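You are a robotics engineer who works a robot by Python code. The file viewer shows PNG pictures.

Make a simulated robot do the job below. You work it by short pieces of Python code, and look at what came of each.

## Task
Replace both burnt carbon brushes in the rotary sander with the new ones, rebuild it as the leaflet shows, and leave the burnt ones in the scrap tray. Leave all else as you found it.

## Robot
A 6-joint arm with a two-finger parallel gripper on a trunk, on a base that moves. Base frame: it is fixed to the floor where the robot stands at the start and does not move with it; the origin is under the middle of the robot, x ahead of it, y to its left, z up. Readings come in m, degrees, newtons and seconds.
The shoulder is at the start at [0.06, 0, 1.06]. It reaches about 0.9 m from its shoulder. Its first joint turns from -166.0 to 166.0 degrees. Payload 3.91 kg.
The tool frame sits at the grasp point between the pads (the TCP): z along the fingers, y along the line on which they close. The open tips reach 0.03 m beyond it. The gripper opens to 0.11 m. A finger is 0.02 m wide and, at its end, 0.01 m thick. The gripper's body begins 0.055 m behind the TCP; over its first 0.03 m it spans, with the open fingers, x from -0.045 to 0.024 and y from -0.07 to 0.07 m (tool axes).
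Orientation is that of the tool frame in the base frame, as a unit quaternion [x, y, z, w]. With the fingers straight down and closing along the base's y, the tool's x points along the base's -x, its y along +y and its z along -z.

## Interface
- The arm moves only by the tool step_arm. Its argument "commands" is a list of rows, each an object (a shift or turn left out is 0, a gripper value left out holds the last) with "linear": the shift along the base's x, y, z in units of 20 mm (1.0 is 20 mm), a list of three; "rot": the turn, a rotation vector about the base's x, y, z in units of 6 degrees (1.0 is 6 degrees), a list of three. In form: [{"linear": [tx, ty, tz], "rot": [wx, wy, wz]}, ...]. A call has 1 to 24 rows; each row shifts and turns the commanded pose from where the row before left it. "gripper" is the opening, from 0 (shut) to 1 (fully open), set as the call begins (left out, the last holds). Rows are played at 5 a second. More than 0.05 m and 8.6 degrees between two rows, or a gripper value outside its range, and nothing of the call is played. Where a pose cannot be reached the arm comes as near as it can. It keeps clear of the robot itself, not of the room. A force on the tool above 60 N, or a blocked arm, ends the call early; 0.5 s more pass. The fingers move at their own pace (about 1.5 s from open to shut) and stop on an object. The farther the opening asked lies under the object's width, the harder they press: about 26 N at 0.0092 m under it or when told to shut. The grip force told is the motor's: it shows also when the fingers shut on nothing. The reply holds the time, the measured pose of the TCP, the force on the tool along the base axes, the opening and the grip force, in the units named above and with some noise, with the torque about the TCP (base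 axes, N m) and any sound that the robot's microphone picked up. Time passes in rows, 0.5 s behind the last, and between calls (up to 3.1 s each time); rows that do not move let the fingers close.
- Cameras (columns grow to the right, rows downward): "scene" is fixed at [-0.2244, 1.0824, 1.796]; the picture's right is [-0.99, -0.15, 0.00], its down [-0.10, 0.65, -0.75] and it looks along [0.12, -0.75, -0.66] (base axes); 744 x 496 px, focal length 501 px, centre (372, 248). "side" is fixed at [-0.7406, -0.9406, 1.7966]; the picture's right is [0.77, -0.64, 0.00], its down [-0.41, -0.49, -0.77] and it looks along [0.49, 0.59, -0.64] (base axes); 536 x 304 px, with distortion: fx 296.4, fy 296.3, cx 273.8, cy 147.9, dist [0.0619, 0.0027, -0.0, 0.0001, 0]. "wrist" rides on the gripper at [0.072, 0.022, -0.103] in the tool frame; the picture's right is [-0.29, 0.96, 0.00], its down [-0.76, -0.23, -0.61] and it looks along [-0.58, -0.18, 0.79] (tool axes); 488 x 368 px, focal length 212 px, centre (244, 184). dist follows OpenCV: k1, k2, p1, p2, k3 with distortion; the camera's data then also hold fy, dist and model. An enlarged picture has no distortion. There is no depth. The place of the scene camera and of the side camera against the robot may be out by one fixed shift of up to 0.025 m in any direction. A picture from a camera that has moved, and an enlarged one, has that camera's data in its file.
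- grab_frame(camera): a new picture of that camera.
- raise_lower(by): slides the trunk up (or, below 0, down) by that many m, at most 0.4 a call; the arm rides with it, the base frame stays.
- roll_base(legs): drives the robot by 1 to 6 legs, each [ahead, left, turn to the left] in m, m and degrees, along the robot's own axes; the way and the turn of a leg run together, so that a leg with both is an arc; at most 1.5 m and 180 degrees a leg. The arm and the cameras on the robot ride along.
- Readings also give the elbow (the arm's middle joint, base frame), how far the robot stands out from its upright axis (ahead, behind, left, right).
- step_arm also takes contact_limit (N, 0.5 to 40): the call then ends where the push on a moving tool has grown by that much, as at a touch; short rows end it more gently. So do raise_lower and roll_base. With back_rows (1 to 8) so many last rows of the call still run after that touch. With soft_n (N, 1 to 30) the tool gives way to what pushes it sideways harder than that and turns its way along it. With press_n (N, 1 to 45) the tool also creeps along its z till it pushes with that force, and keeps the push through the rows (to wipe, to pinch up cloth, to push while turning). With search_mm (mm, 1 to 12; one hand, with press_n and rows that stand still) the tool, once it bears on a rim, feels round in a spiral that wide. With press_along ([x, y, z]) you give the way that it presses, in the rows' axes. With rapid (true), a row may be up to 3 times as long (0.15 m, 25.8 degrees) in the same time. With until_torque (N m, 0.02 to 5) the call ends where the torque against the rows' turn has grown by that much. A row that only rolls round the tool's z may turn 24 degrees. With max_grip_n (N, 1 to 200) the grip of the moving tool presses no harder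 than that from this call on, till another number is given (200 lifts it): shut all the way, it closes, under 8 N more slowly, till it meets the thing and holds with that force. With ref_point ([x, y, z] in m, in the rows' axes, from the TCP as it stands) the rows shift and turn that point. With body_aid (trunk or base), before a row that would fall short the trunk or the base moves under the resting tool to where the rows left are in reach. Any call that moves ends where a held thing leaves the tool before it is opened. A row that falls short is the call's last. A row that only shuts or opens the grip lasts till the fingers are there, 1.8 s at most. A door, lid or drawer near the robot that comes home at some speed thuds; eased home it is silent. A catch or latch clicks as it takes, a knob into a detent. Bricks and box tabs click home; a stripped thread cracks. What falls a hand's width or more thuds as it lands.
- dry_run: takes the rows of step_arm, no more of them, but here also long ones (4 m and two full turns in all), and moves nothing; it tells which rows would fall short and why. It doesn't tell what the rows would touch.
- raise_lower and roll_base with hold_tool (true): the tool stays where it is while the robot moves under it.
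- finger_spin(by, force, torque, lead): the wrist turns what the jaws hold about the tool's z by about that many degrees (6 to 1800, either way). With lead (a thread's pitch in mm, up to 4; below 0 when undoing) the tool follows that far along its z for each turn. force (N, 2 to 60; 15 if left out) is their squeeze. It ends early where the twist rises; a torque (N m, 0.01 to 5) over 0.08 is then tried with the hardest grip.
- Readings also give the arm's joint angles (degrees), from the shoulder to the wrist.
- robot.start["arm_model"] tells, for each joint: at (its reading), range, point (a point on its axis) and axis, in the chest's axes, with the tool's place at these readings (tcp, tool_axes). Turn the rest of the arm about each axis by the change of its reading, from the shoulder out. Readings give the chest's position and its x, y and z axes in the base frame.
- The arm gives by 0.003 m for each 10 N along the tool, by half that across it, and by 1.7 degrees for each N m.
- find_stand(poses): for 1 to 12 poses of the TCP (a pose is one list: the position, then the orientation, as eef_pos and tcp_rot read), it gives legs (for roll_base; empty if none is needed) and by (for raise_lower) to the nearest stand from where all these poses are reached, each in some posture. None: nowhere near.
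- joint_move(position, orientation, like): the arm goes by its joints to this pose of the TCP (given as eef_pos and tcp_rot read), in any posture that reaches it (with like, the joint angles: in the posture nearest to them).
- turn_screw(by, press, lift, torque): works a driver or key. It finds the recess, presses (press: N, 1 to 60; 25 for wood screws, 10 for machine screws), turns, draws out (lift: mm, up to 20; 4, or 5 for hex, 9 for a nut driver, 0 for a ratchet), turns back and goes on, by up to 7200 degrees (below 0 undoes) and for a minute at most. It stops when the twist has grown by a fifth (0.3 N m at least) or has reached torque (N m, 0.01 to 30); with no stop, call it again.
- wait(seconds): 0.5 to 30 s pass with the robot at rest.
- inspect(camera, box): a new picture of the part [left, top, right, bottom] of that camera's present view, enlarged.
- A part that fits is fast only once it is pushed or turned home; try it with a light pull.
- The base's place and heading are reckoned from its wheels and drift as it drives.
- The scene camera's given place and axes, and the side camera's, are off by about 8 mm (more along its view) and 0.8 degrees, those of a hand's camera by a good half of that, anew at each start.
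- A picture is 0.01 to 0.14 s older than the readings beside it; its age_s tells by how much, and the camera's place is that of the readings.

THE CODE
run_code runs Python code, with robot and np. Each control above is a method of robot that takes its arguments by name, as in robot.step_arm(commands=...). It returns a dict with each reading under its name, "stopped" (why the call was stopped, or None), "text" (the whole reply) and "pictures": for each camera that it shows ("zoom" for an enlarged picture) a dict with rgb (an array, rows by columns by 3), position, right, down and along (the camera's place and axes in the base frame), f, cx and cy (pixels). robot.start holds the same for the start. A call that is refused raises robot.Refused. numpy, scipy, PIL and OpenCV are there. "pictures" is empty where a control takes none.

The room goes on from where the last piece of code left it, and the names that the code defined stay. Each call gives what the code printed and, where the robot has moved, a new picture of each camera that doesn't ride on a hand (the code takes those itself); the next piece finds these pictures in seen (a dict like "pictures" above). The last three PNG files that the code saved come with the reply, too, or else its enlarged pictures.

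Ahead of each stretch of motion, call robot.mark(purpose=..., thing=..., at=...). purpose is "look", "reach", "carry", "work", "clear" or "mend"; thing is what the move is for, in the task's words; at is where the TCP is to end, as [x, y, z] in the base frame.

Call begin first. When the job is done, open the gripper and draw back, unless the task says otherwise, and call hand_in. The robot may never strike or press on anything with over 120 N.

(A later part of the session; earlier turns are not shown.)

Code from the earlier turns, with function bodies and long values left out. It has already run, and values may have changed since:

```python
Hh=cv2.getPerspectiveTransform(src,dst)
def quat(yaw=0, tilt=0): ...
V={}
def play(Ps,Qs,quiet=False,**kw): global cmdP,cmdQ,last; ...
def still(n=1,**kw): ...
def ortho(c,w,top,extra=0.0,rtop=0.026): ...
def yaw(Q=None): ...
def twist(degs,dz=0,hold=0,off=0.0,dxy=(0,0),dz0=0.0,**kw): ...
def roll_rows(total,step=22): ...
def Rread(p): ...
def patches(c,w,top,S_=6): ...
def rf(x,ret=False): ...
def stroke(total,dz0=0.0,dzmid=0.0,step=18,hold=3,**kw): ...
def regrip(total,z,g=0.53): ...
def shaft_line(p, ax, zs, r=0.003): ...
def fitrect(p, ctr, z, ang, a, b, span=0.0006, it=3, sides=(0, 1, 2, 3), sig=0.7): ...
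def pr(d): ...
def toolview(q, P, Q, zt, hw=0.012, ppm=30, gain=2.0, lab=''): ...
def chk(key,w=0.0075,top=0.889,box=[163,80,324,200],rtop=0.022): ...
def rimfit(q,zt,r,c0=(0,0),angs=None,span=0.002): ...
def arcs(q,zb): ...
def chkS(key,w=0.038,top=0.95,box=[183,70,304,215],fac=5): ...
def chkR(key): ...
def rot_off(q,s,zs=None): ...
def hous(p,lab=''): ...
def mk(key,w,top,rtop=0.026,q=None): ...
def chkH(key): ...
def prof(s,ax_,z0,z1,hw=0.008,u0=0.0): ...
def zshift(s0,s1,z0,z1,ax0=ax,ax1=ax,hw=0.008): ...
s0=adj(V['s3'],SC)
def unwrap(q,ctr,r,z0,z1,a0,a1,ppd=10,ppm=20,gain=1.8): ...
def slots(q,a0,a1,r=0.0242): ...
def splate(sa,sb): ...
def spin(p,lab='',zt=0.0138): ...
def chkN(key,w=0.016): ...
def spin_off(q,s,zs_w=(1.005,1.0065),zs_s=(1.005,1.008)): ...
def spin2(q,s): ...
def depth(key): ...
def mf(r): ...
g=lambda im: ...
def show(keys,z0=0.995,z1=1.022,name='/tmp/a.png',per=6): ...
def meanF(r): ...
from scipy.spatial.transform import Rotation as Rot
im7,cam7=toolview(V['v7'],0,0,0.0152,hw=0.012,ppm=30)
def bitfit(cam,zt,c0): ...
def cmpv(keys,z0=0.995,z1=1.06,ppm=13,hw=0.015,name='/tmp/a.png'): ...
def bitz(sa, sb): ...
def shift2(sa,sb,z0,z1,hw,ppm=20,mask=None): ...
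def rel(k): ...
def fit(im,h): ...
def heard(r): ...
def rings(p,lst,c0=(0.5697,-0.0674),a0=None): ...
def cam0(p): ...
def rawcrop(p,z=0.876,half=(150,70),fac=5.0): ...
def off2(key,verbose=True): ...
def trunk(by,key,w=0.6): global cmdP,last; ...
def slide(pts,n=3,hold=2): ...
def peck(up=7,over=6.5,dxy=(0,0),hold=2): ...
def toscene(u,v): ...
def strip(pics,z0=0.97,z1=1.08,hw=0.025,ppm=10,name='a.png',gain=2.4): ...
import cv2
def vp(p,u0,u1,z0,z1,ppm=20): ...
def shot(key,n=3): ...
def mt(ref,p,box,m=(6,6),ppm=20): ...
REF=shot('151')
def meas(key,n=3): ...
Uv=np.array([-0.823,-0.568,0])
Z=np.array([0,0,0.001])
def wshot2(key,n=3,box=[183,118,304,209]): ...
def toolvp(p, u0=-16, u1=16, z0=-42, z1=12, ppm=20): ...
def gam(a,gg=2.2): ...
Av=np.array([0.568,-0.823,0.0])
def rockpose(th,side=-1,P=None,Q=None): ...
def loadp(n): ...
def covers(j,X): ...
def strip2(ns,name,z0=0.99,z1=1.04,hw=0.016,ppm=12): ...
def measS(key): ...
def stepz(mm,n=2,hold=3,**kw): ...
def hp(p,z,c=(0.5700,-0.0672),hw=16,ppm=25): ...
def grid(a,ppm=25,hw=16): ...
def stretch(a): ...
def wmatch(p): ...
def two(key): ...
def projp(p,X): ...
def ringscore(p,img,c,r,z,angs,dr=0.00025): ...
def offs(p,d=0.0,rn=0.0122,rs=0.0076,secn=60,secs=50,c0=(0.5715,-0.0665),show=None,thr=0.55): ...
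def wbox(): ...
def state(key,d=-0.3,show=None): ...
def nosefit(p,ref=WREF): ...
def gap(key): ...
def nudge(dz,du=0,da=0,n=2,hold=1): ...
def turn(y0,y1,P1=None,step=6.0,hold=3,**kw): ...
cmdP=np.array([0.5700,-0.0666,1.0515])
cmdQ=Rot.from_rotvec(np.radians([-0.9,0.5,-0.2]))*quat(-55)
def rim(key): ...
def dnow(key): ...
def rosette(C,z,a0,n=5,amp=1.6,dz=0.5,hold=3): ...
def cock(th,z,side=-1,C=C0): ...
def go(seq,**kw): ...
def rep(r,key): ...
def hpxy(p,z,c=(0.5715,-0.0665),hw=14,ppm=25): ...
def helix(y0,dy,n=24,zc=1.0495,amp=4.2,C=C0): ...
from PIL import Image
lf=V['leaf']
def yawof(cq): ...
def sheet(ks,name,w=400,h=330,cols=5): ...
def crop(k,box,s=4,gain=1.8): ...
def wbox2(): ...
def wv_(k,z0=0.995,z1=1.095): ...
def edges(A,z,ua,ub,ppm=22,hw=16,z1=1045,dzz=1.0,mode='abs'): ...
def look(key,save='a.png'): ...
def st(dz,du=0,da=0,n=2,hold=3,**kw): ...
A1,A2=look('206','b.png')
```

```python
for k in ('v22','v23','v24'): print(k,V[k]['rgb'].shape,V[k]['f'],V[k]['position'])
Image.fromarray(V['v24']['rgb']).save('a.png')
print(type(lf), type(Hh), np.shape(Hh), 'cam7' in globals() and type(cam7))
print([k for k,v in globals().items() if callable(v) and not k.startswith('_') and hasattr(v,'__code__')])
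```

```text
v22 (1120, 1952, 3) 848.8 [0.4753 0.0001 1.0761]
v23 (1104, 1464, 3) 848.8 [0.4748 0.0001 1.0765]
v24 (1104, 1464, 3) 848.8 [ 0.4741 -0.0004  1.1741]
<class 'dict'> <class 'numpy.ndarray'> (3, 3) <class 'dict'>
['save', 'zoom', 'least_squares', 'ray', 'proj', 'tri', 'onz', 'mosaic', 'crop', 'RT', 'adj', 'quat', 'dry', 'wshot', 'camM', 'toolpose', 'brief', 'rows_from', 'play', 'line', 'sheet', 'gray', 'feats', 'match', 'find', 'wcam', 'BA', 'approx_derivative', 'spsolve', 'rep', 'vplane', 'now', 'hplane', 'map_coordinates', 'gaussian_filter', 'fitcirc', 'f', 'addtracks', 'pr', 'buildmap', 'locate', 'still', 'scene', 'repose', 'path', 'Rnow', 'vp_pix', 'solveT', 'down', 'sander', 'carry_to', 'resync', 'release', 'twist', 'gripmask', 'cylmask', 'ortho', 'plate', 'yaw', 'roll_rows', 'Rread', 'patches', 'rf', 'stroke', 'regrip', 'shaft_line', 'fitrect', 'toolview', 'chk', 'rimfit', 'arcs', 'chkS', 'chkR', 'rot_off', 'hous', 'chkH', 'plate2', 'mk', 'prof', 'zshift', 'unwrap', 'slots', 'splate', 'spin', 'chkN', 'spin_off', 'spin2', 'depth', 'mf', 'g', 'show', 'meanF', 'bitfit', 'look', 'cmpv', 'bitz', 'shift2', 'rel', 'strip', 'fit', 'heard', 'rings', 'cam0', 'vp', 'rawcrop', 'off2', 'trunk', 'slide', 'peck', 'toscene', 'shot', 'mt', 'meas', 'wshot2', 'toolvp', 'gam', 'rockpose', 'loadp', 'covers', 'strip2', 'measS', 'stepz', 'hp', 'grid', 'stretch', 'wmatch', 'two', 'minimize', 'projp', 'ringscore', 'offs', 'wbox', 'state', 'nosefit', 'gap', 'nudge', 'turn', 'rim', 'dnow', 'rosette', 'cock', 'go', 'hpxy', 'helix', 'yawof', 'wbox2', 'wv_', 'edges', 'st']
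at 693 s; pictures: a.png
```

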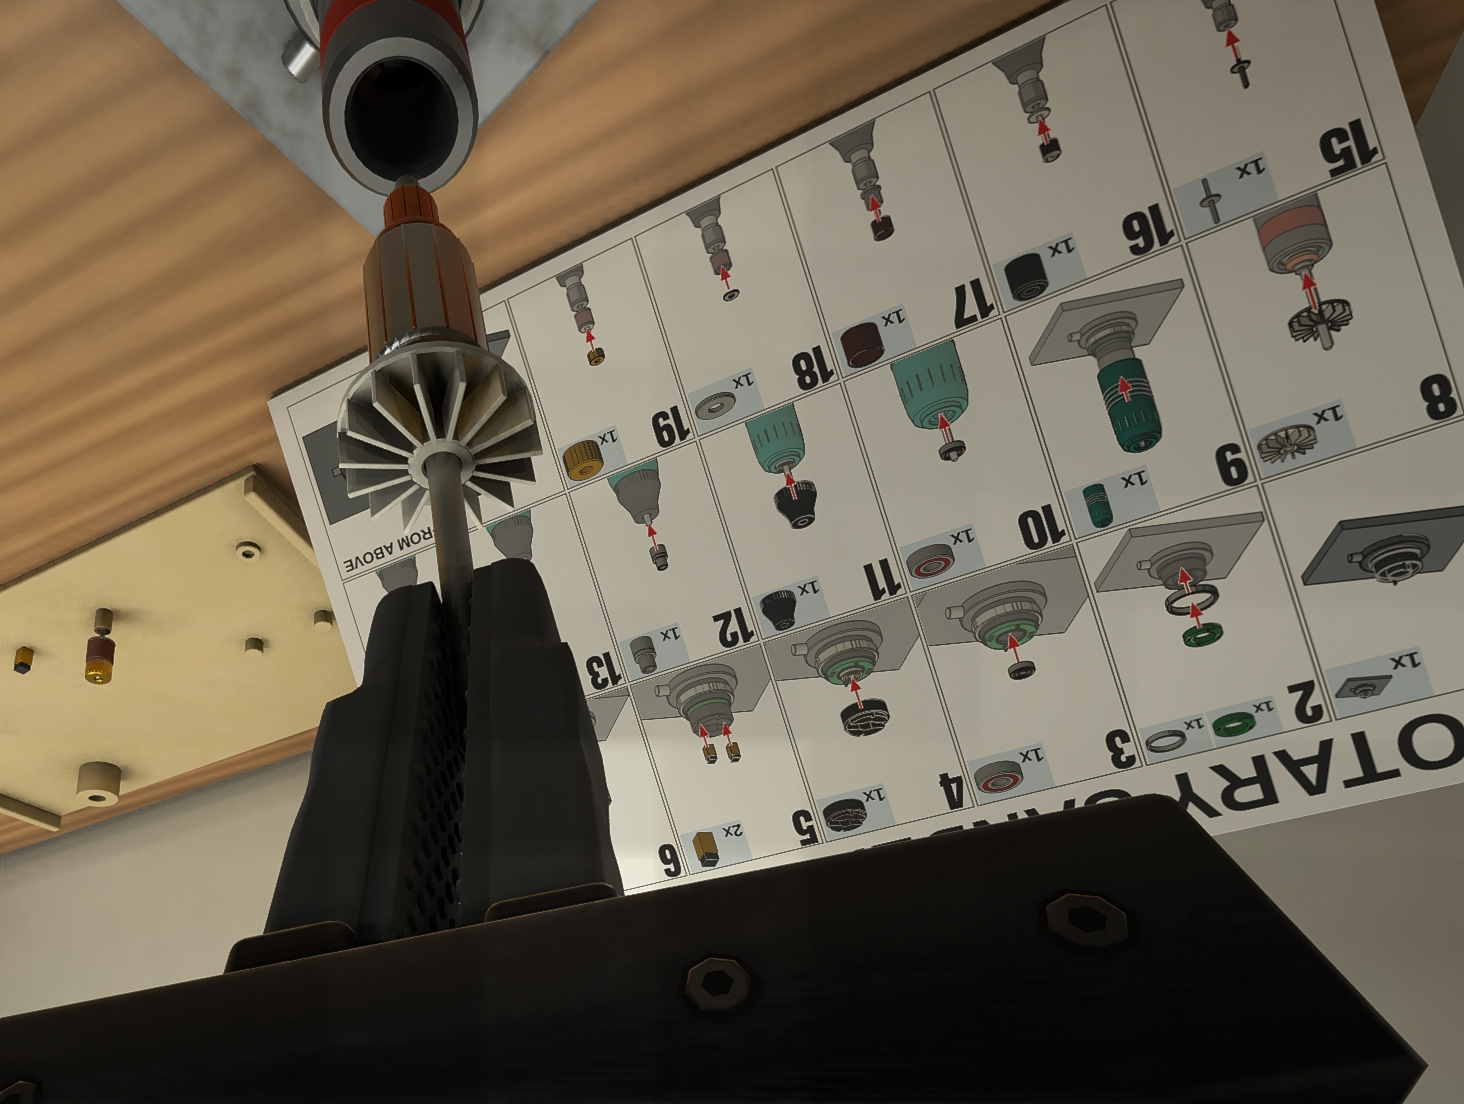

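```python
im=V['leaf']['rgb']; sc=1140/2034.
# panel 12 corners in the scene picture (from the displayed picture)
c12=np.array([[1141,729],[1296,632],[1488,880],[1346,981]])*sc
w_,h_=600,860
def rect(im,c,ext=(0,0)):
    Hm=cv2.getPerspectiveTransform(np.float32(c),np.float32([[0,0],[w_,0],[w_,h_],[0,h_]])+np.float32([ext[0]*w_,0]))
    return cv2.warpPerspective(im,Hm,(w_*(1+ext[0]+ext[1]),h_),flags=cv2.INTER_LANCZOS4)
a=rect(im,c12,(1,1))
c12w=np.array([[762,643],[630,686],[570,494],[697,441]])
b=rect(V['v24']['rgb'],c12w,(1,1))
Image.fromarray(np.clip(255*(np.vstack([a,b])/255.)**0.7*1.1,0,255).astype(np.uint8)).save('a.png')
```

```text
at 693 s; pictures: a.png
```

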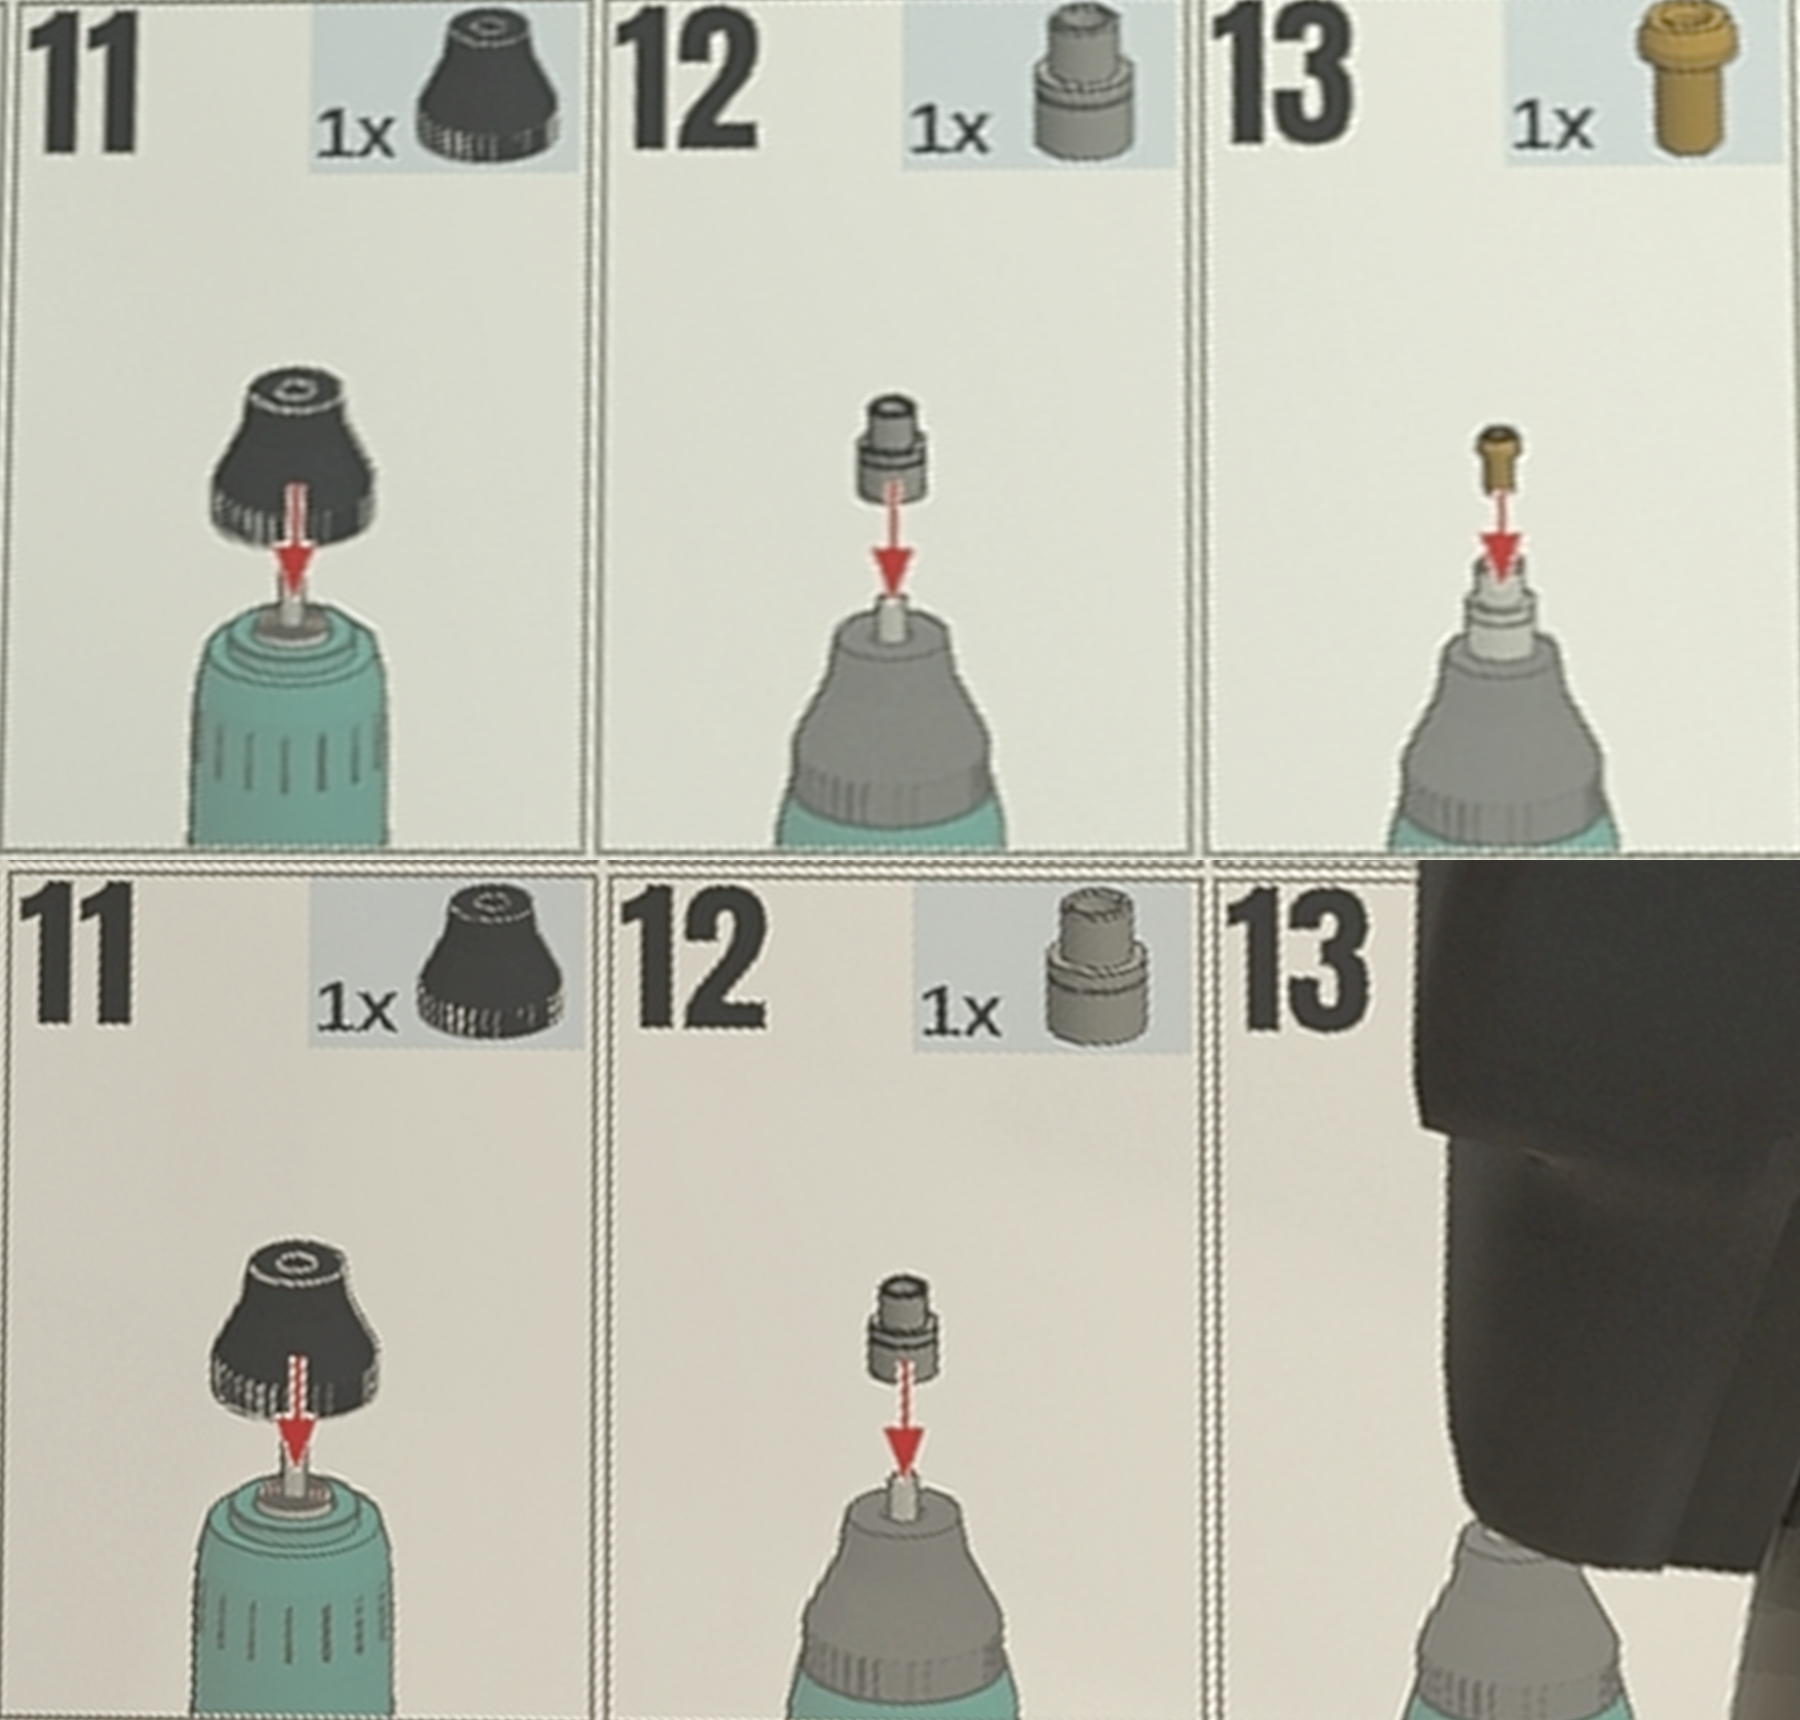

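```python
robot.mark(purpose='mend',thing='spindle',at=[0.5700,-0.0672,1.0445])
r=st(3.0,n=1,hold=1)
r=still(2,gripper=0.25,quiet=True); print(r['width'],heard(r))
s=shot('207'); print('free: low end',mt(s0,s,(-7,7,996,1004),(3,3)).round(2),' ring',mt(s0,s,(-6,6,1006,1014),(3,3)).round(2))
P0=cmdP.copy(); Q0=cmdQ; P1=np.array([0.5700,-0.0672,1.0445]); Q1=quat(125)
from scipy.spatial.transform import Slerp
sl=Slerp([0,1],Rot.concatenate([Q0,Q1])); n=10
Ps=[P0+(P1-P0)*(i+1)/n for i in range(n)]+[P1]*2; Qs=[sl((i+1)/n) for i in range(n)]+[Q1]*2
r=play(Ps,Qs); YW=125.0
s=shot('208'); print('free: low end',mt(s0,s,(-7,7,996,1004),(3,3)).round(2),' ring',mt(s0,s,(-6,6,1006,1014),(3,3)).round(2))
A1,A2=look('208','b.png')
strip([s0,V['s207'],V['s208']],0.99,1.075,0.022,12,'a.png')
```

```text
z 1059.6 eef [0.5676, -0.071, 1.063] F [-0.1, 1.3, 0.4] mean None w 0.0151 [] None
0.0269 []
free: low end [1.7  0.05 0.97]  ring [ 1.7  -0.05  0.84]
t=697.2 eef=[0.5696, -0.0677, 1.0458] cam=[ 0.5698 -0.0674  1.0462] cmd=[ 0.57   -0.0672  1.0445] rotErr=[-0.16 -0.09 -0.04] F=[-0.1, 0.1, 0.6] M=[0.03, -0.01, -0.02] w=0.0269 g=0.2 stop=None mean force: [-0.26, 0.1, 0.29] | joints allow a turn about the tool's z of: [260.0, -70.0]
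free: low end [ 1.85 -0.15  0.87]  ring [0.95 0.3  0.58]
at 697 s; pictures: scene, side, b.png, a.png
```

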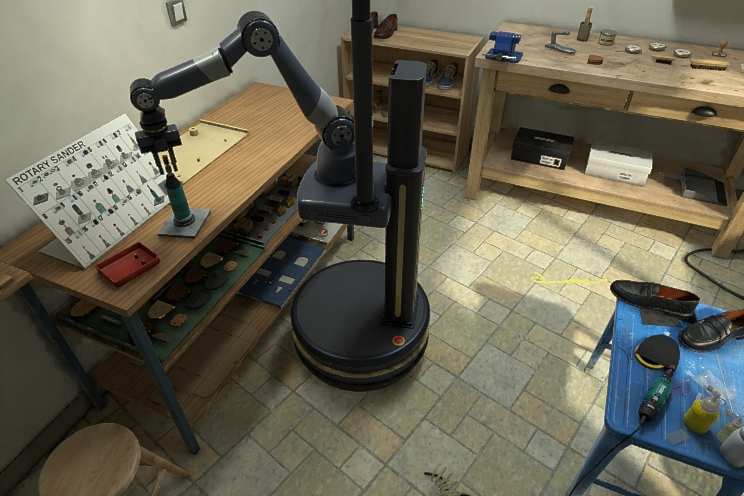

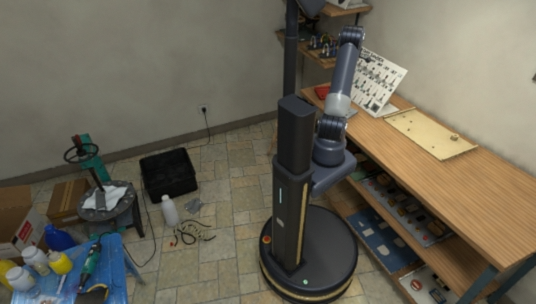

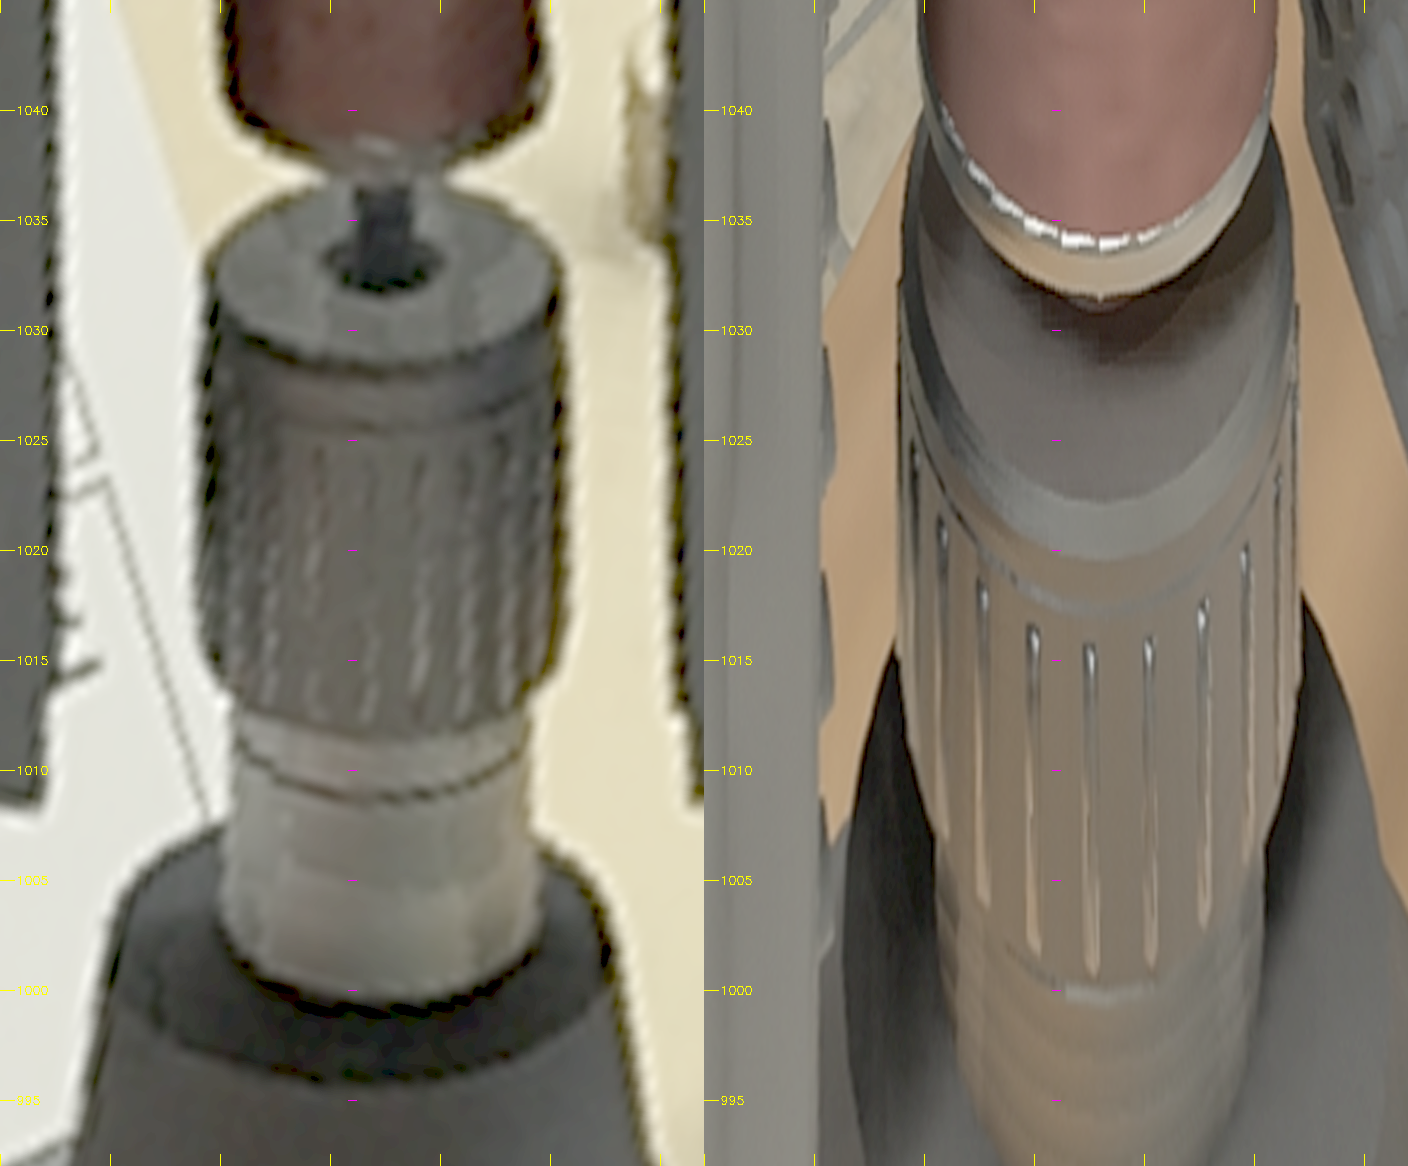

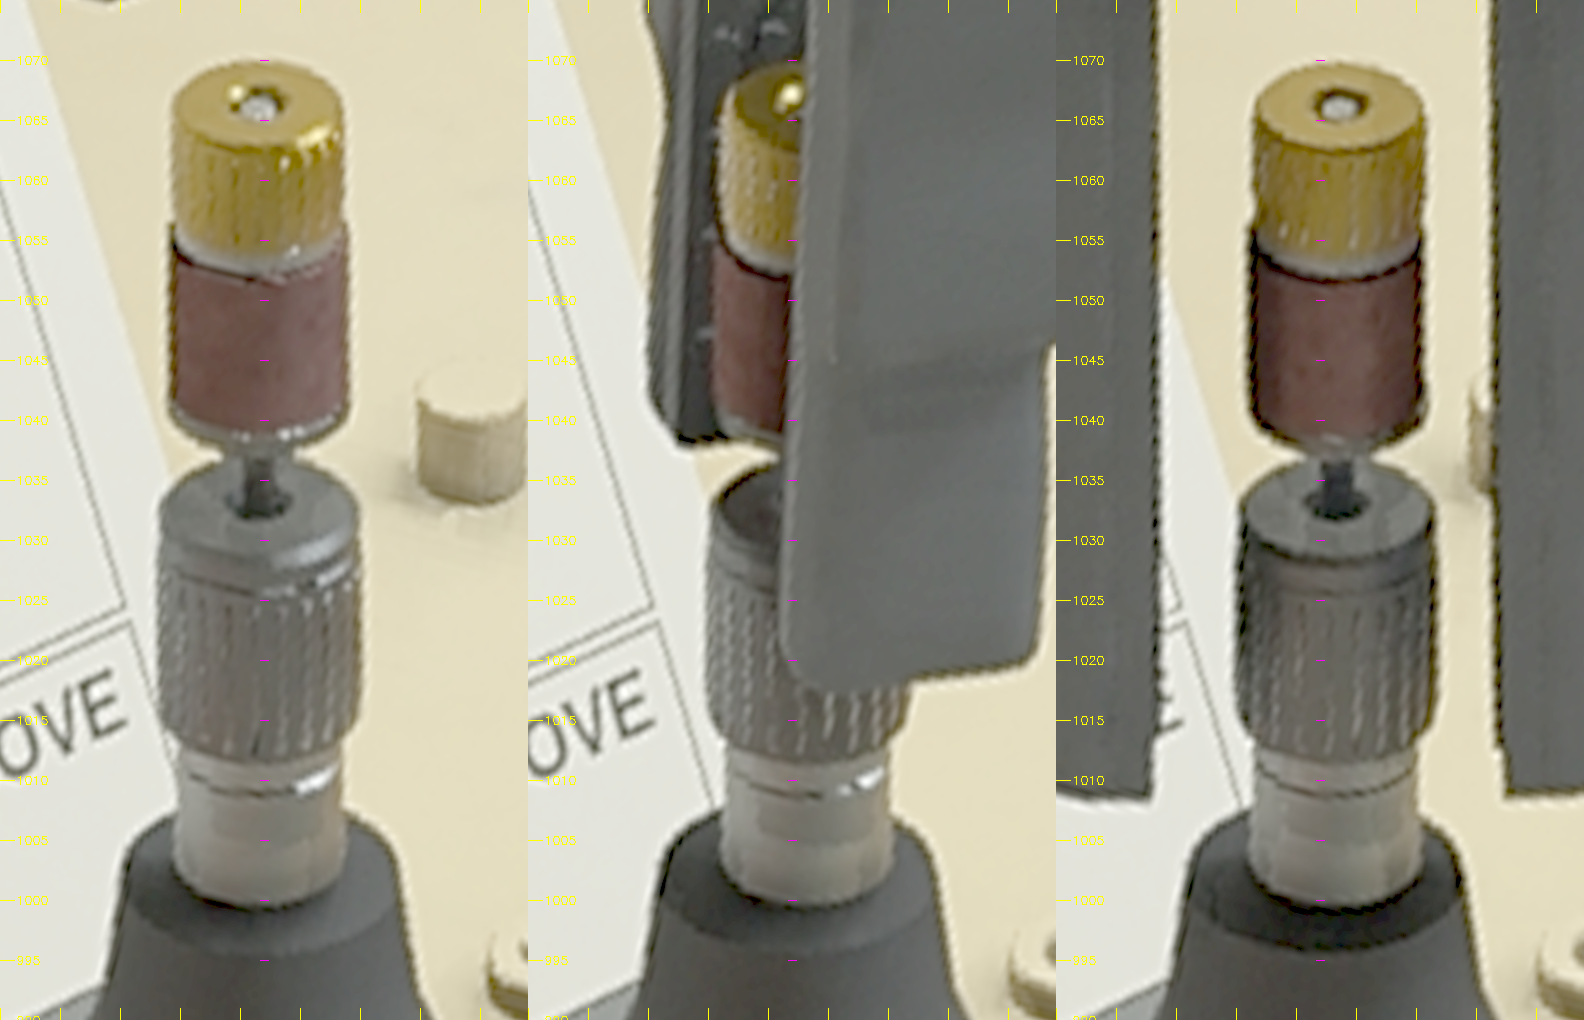

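```python
robot.mark(purpose='work',thing='spindle',at=[0.5693,-0.0677,1.049])
r=st(0,0.8,0,n=1,hold=1)
r=still(5,gripper=0,quiet=True); print(r['width'],meanF(r),heard(r))
def ht(key):
    s=shot(key,2); a=mt(REF,s,(-5,5,1024,1037),(4,9)); b=mt(V['s208'],s,(-6,6,1056,1070),(5,9)); print('     nut',a.round(2),'top',b.round(2)); return a,b
ht('209')
for i in range(4):
    r=st(1,n=1,hold=4); ht('209_%d'%i)
```

```text
z 1044.5 eef [0.5691, -0.0687, 1.0468] F [-1.0, -0.8, -0.4] mean None w 0.0269 [] None
0.0161 [0.05 0.13 0.09] []
     nut [1.25 0.5  0.92] top [-0.3   0.    0.97]
z 1045.5 eef [0.5711, -0.0685, 1.0462] F [0.4, -1.1, 0.5] mean [0.02 0.06 0.89] w 0.0161 [] None
     nut [1.4  2.   0.94] top [-0.15  1.55  0.97]
z 1046.5 eef [0.5688, -0.0664, 1.05] F [0.0, 0.0, -1.1] mean [ 0.77  0.57 -0.68] w 0.0161 [] None
     nut [2.   2.6  0.94] top [0.45 2.1  0.98]
z 1047.5 eef [0.569, -0.0679, 1.0502] F [0.7, -0.9, -1.3] mean [ 0.22  0.36 -1.01] w 0.0161 [] None
     nut [1.95 3.6  0.94] top [0.4  3.1  0.97]
z 1048.5 eef [0.5692, -0.0675, 1.0503] F [0.0, 0.4, 0.2] mean [ 0.2   0.16 -0.43] w 0.0161 [] None
     nut [1.9  4.6  0.94] top [0.4  4.15 0.97]
at 704 s; pictures: scene, side, 5629_zoom.png, 5632_zoom.png, 5634_zoom.png
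```

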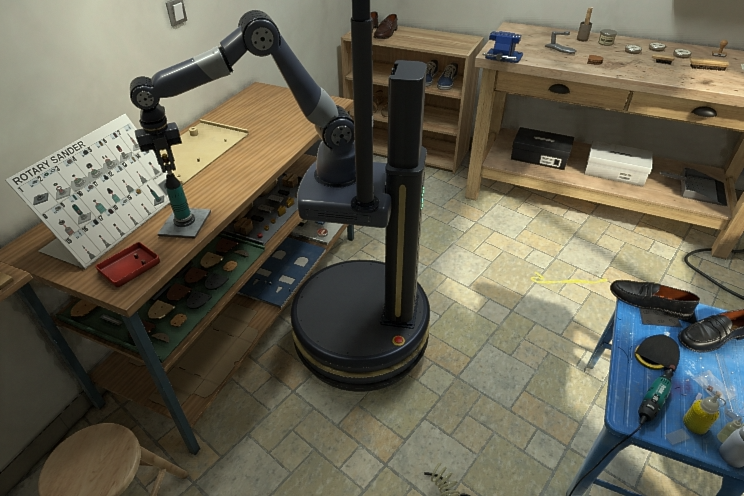

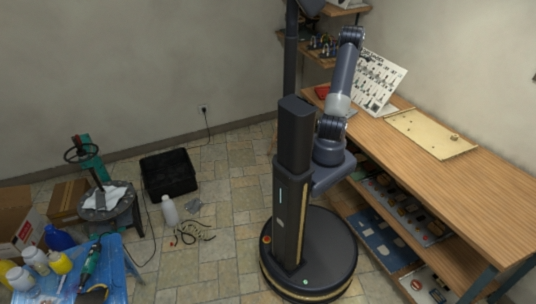

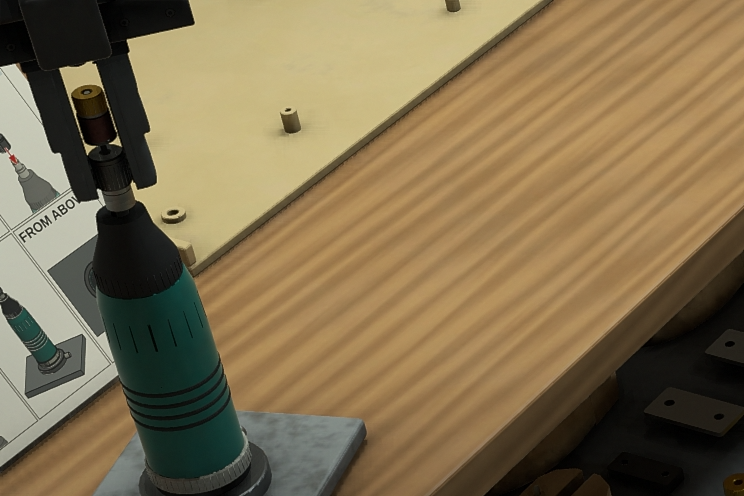

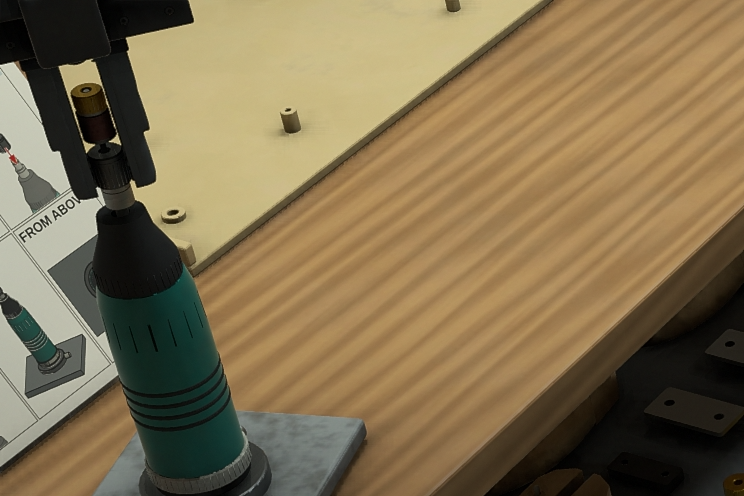

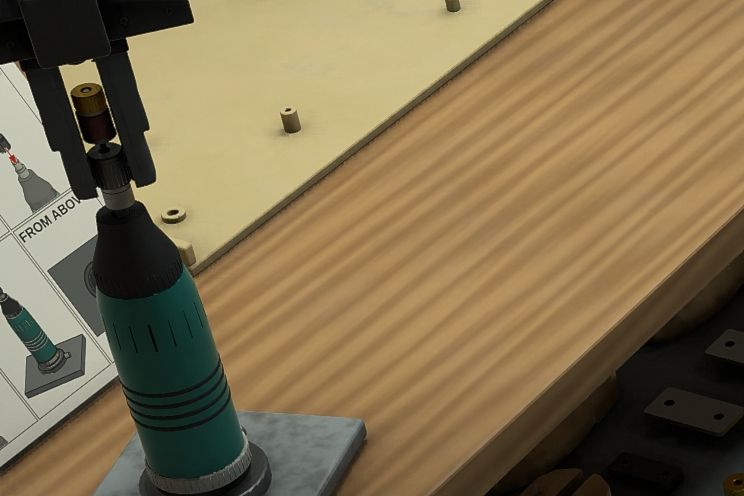

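```python
robot.mark(purpose='mend',thing='spindle',at=[0.5700,-0.0672,1.0625])
P0=cmdP.copy(); n=8
Ps=[P0+Z*14*(i+1)/n for i in range(n)]; Qs=[quat(125-7.7*(i+1)) for i in range(n)]
Ps+=[Ps[-1]]*2; Qs+=[quat(125-73)]*2
r=play(Ps,Qs,contact_limit=3); print(heard(r),r['stopped'])
YW=52.0
A1,A2=look('210')
```

```text
t=706.4 eef=[0.569, -0.0672, 1.0648] cam=[ 0.5681 -0.0678  1.0638] cmd=[ 0.5693 -0.0677  1.0625] rotErr=[-0.19  0.09  0.21] F=[0.3, 0.0, 0.3] M=[0.0, 0.0, 0.0] w=0.0161 g=25.6 stop=None joints allow a turn about the tool's z of: [190.0, -150.0]
[] None
at 706 s; pictures: scene, side, a.png
```

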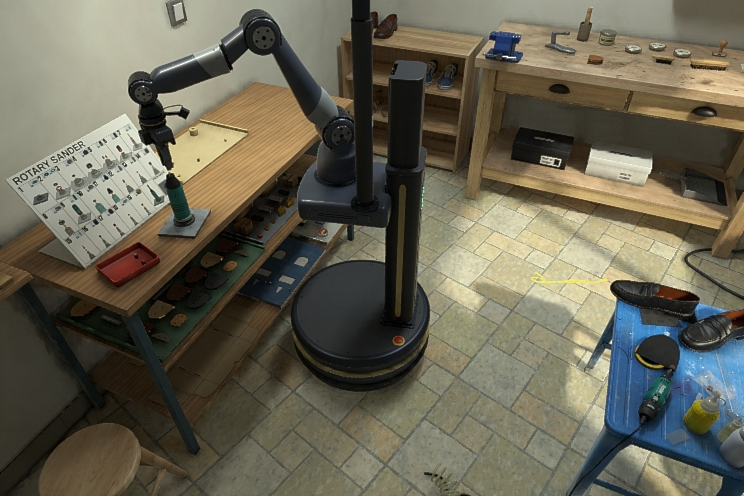

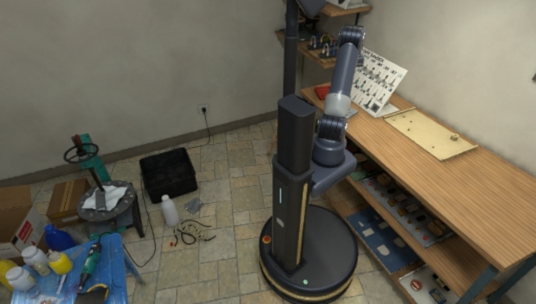

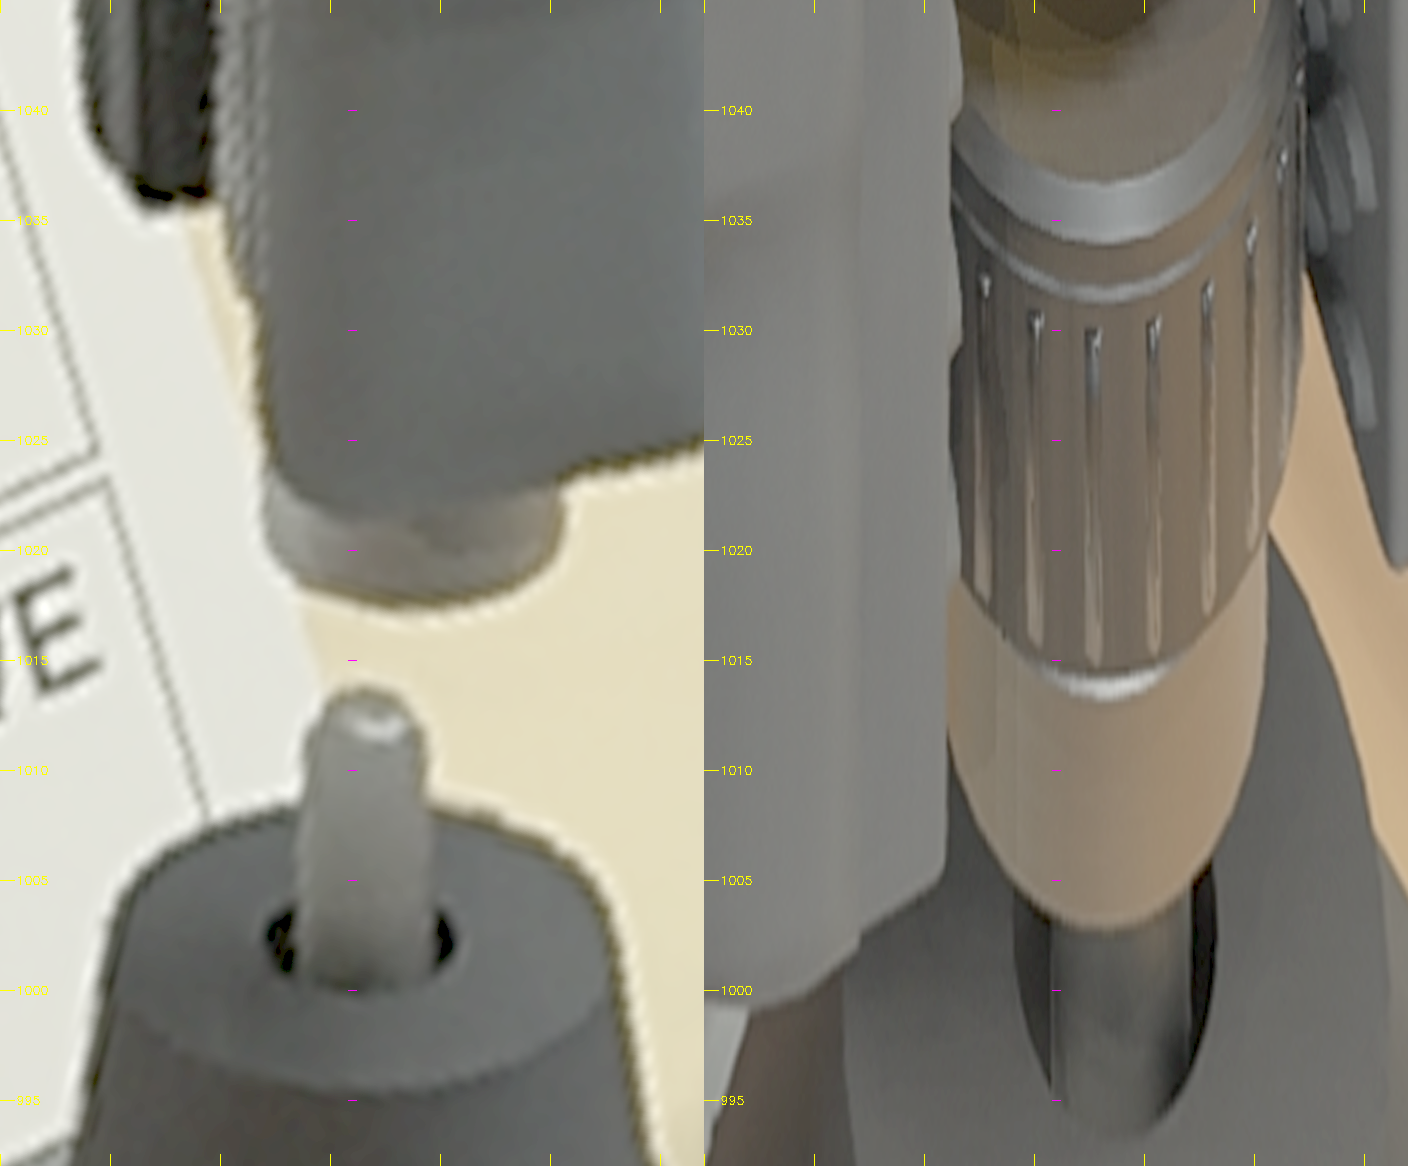

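```python
robot.mark(purpose='mend',thing='spindle',at=[0.5714,-0.0669,1.0595])
r=st(-3,-2.2,0.6,n=2,hold=2)
A1,A2=look('211')
```

```text
z 1059.5 eef [0.5725, -0.0663, 1.0612] F [-0.7, -0.5, -0.7] mean [-0.11 -0.21 -0.33] w 0.0161 [] None
at 707 s; pictures: scene, side, a.png
```

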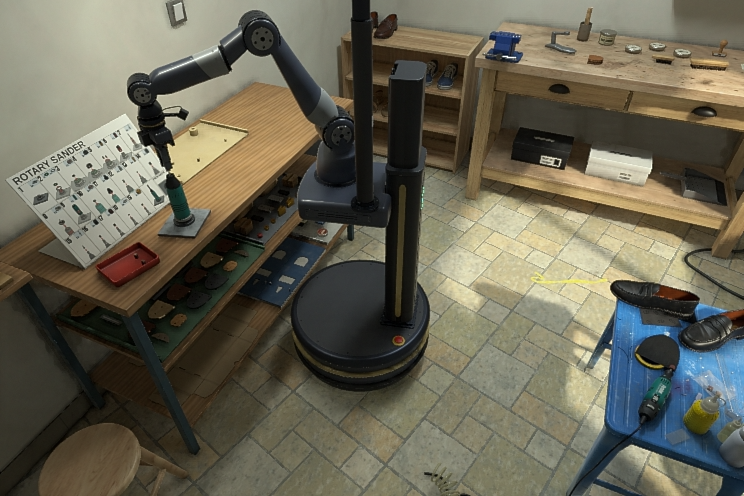

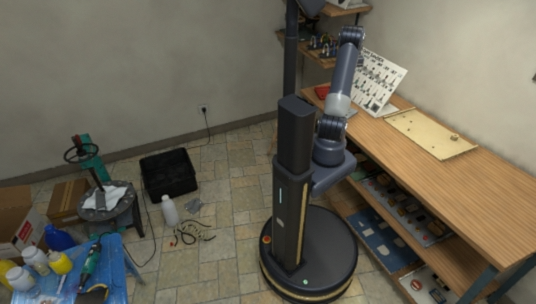

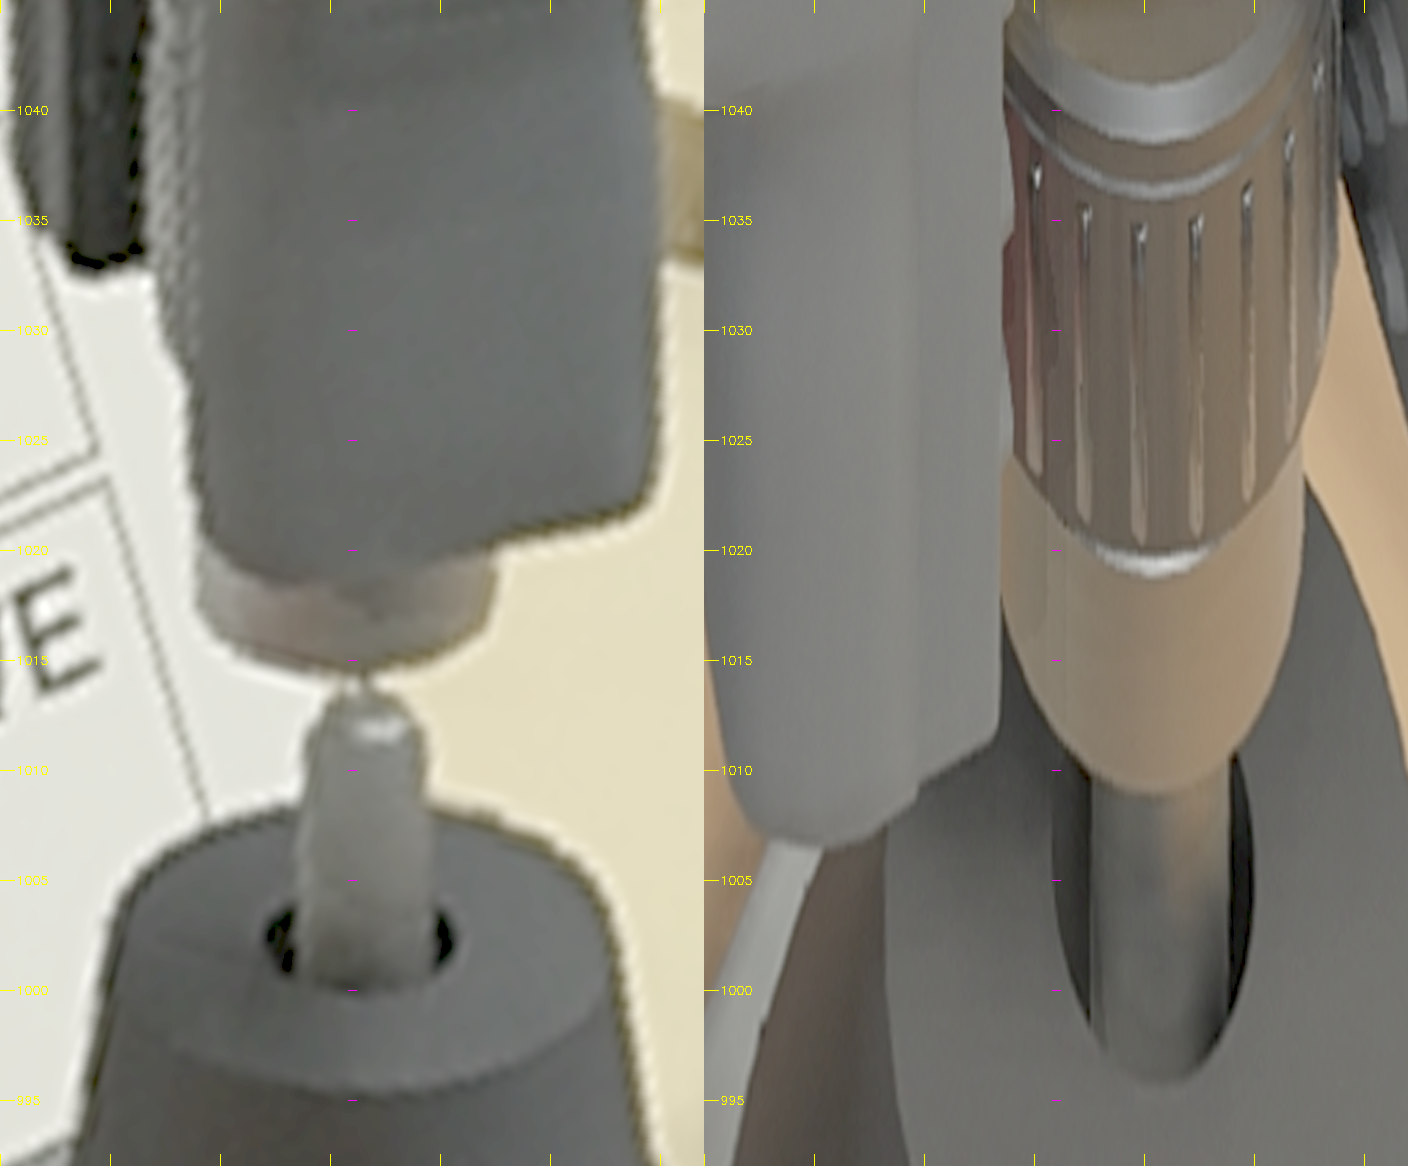

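```python
robot.mark(purpose='work',thing='spindle',at=[0.5718,-0.068,1.0375])
r=st(-22,0.3,1.2,n=1,hold=4)
A1,A2=look('212')
```

```text
z 1037.5 eef [0.5706, -0.0679, 1.0461] F [0.6, 0.2, 13.9] mean [-0.03 -0.05 13.45] w 0.0161 [] None
at 708 s; pictures: scene, side, a.png
```

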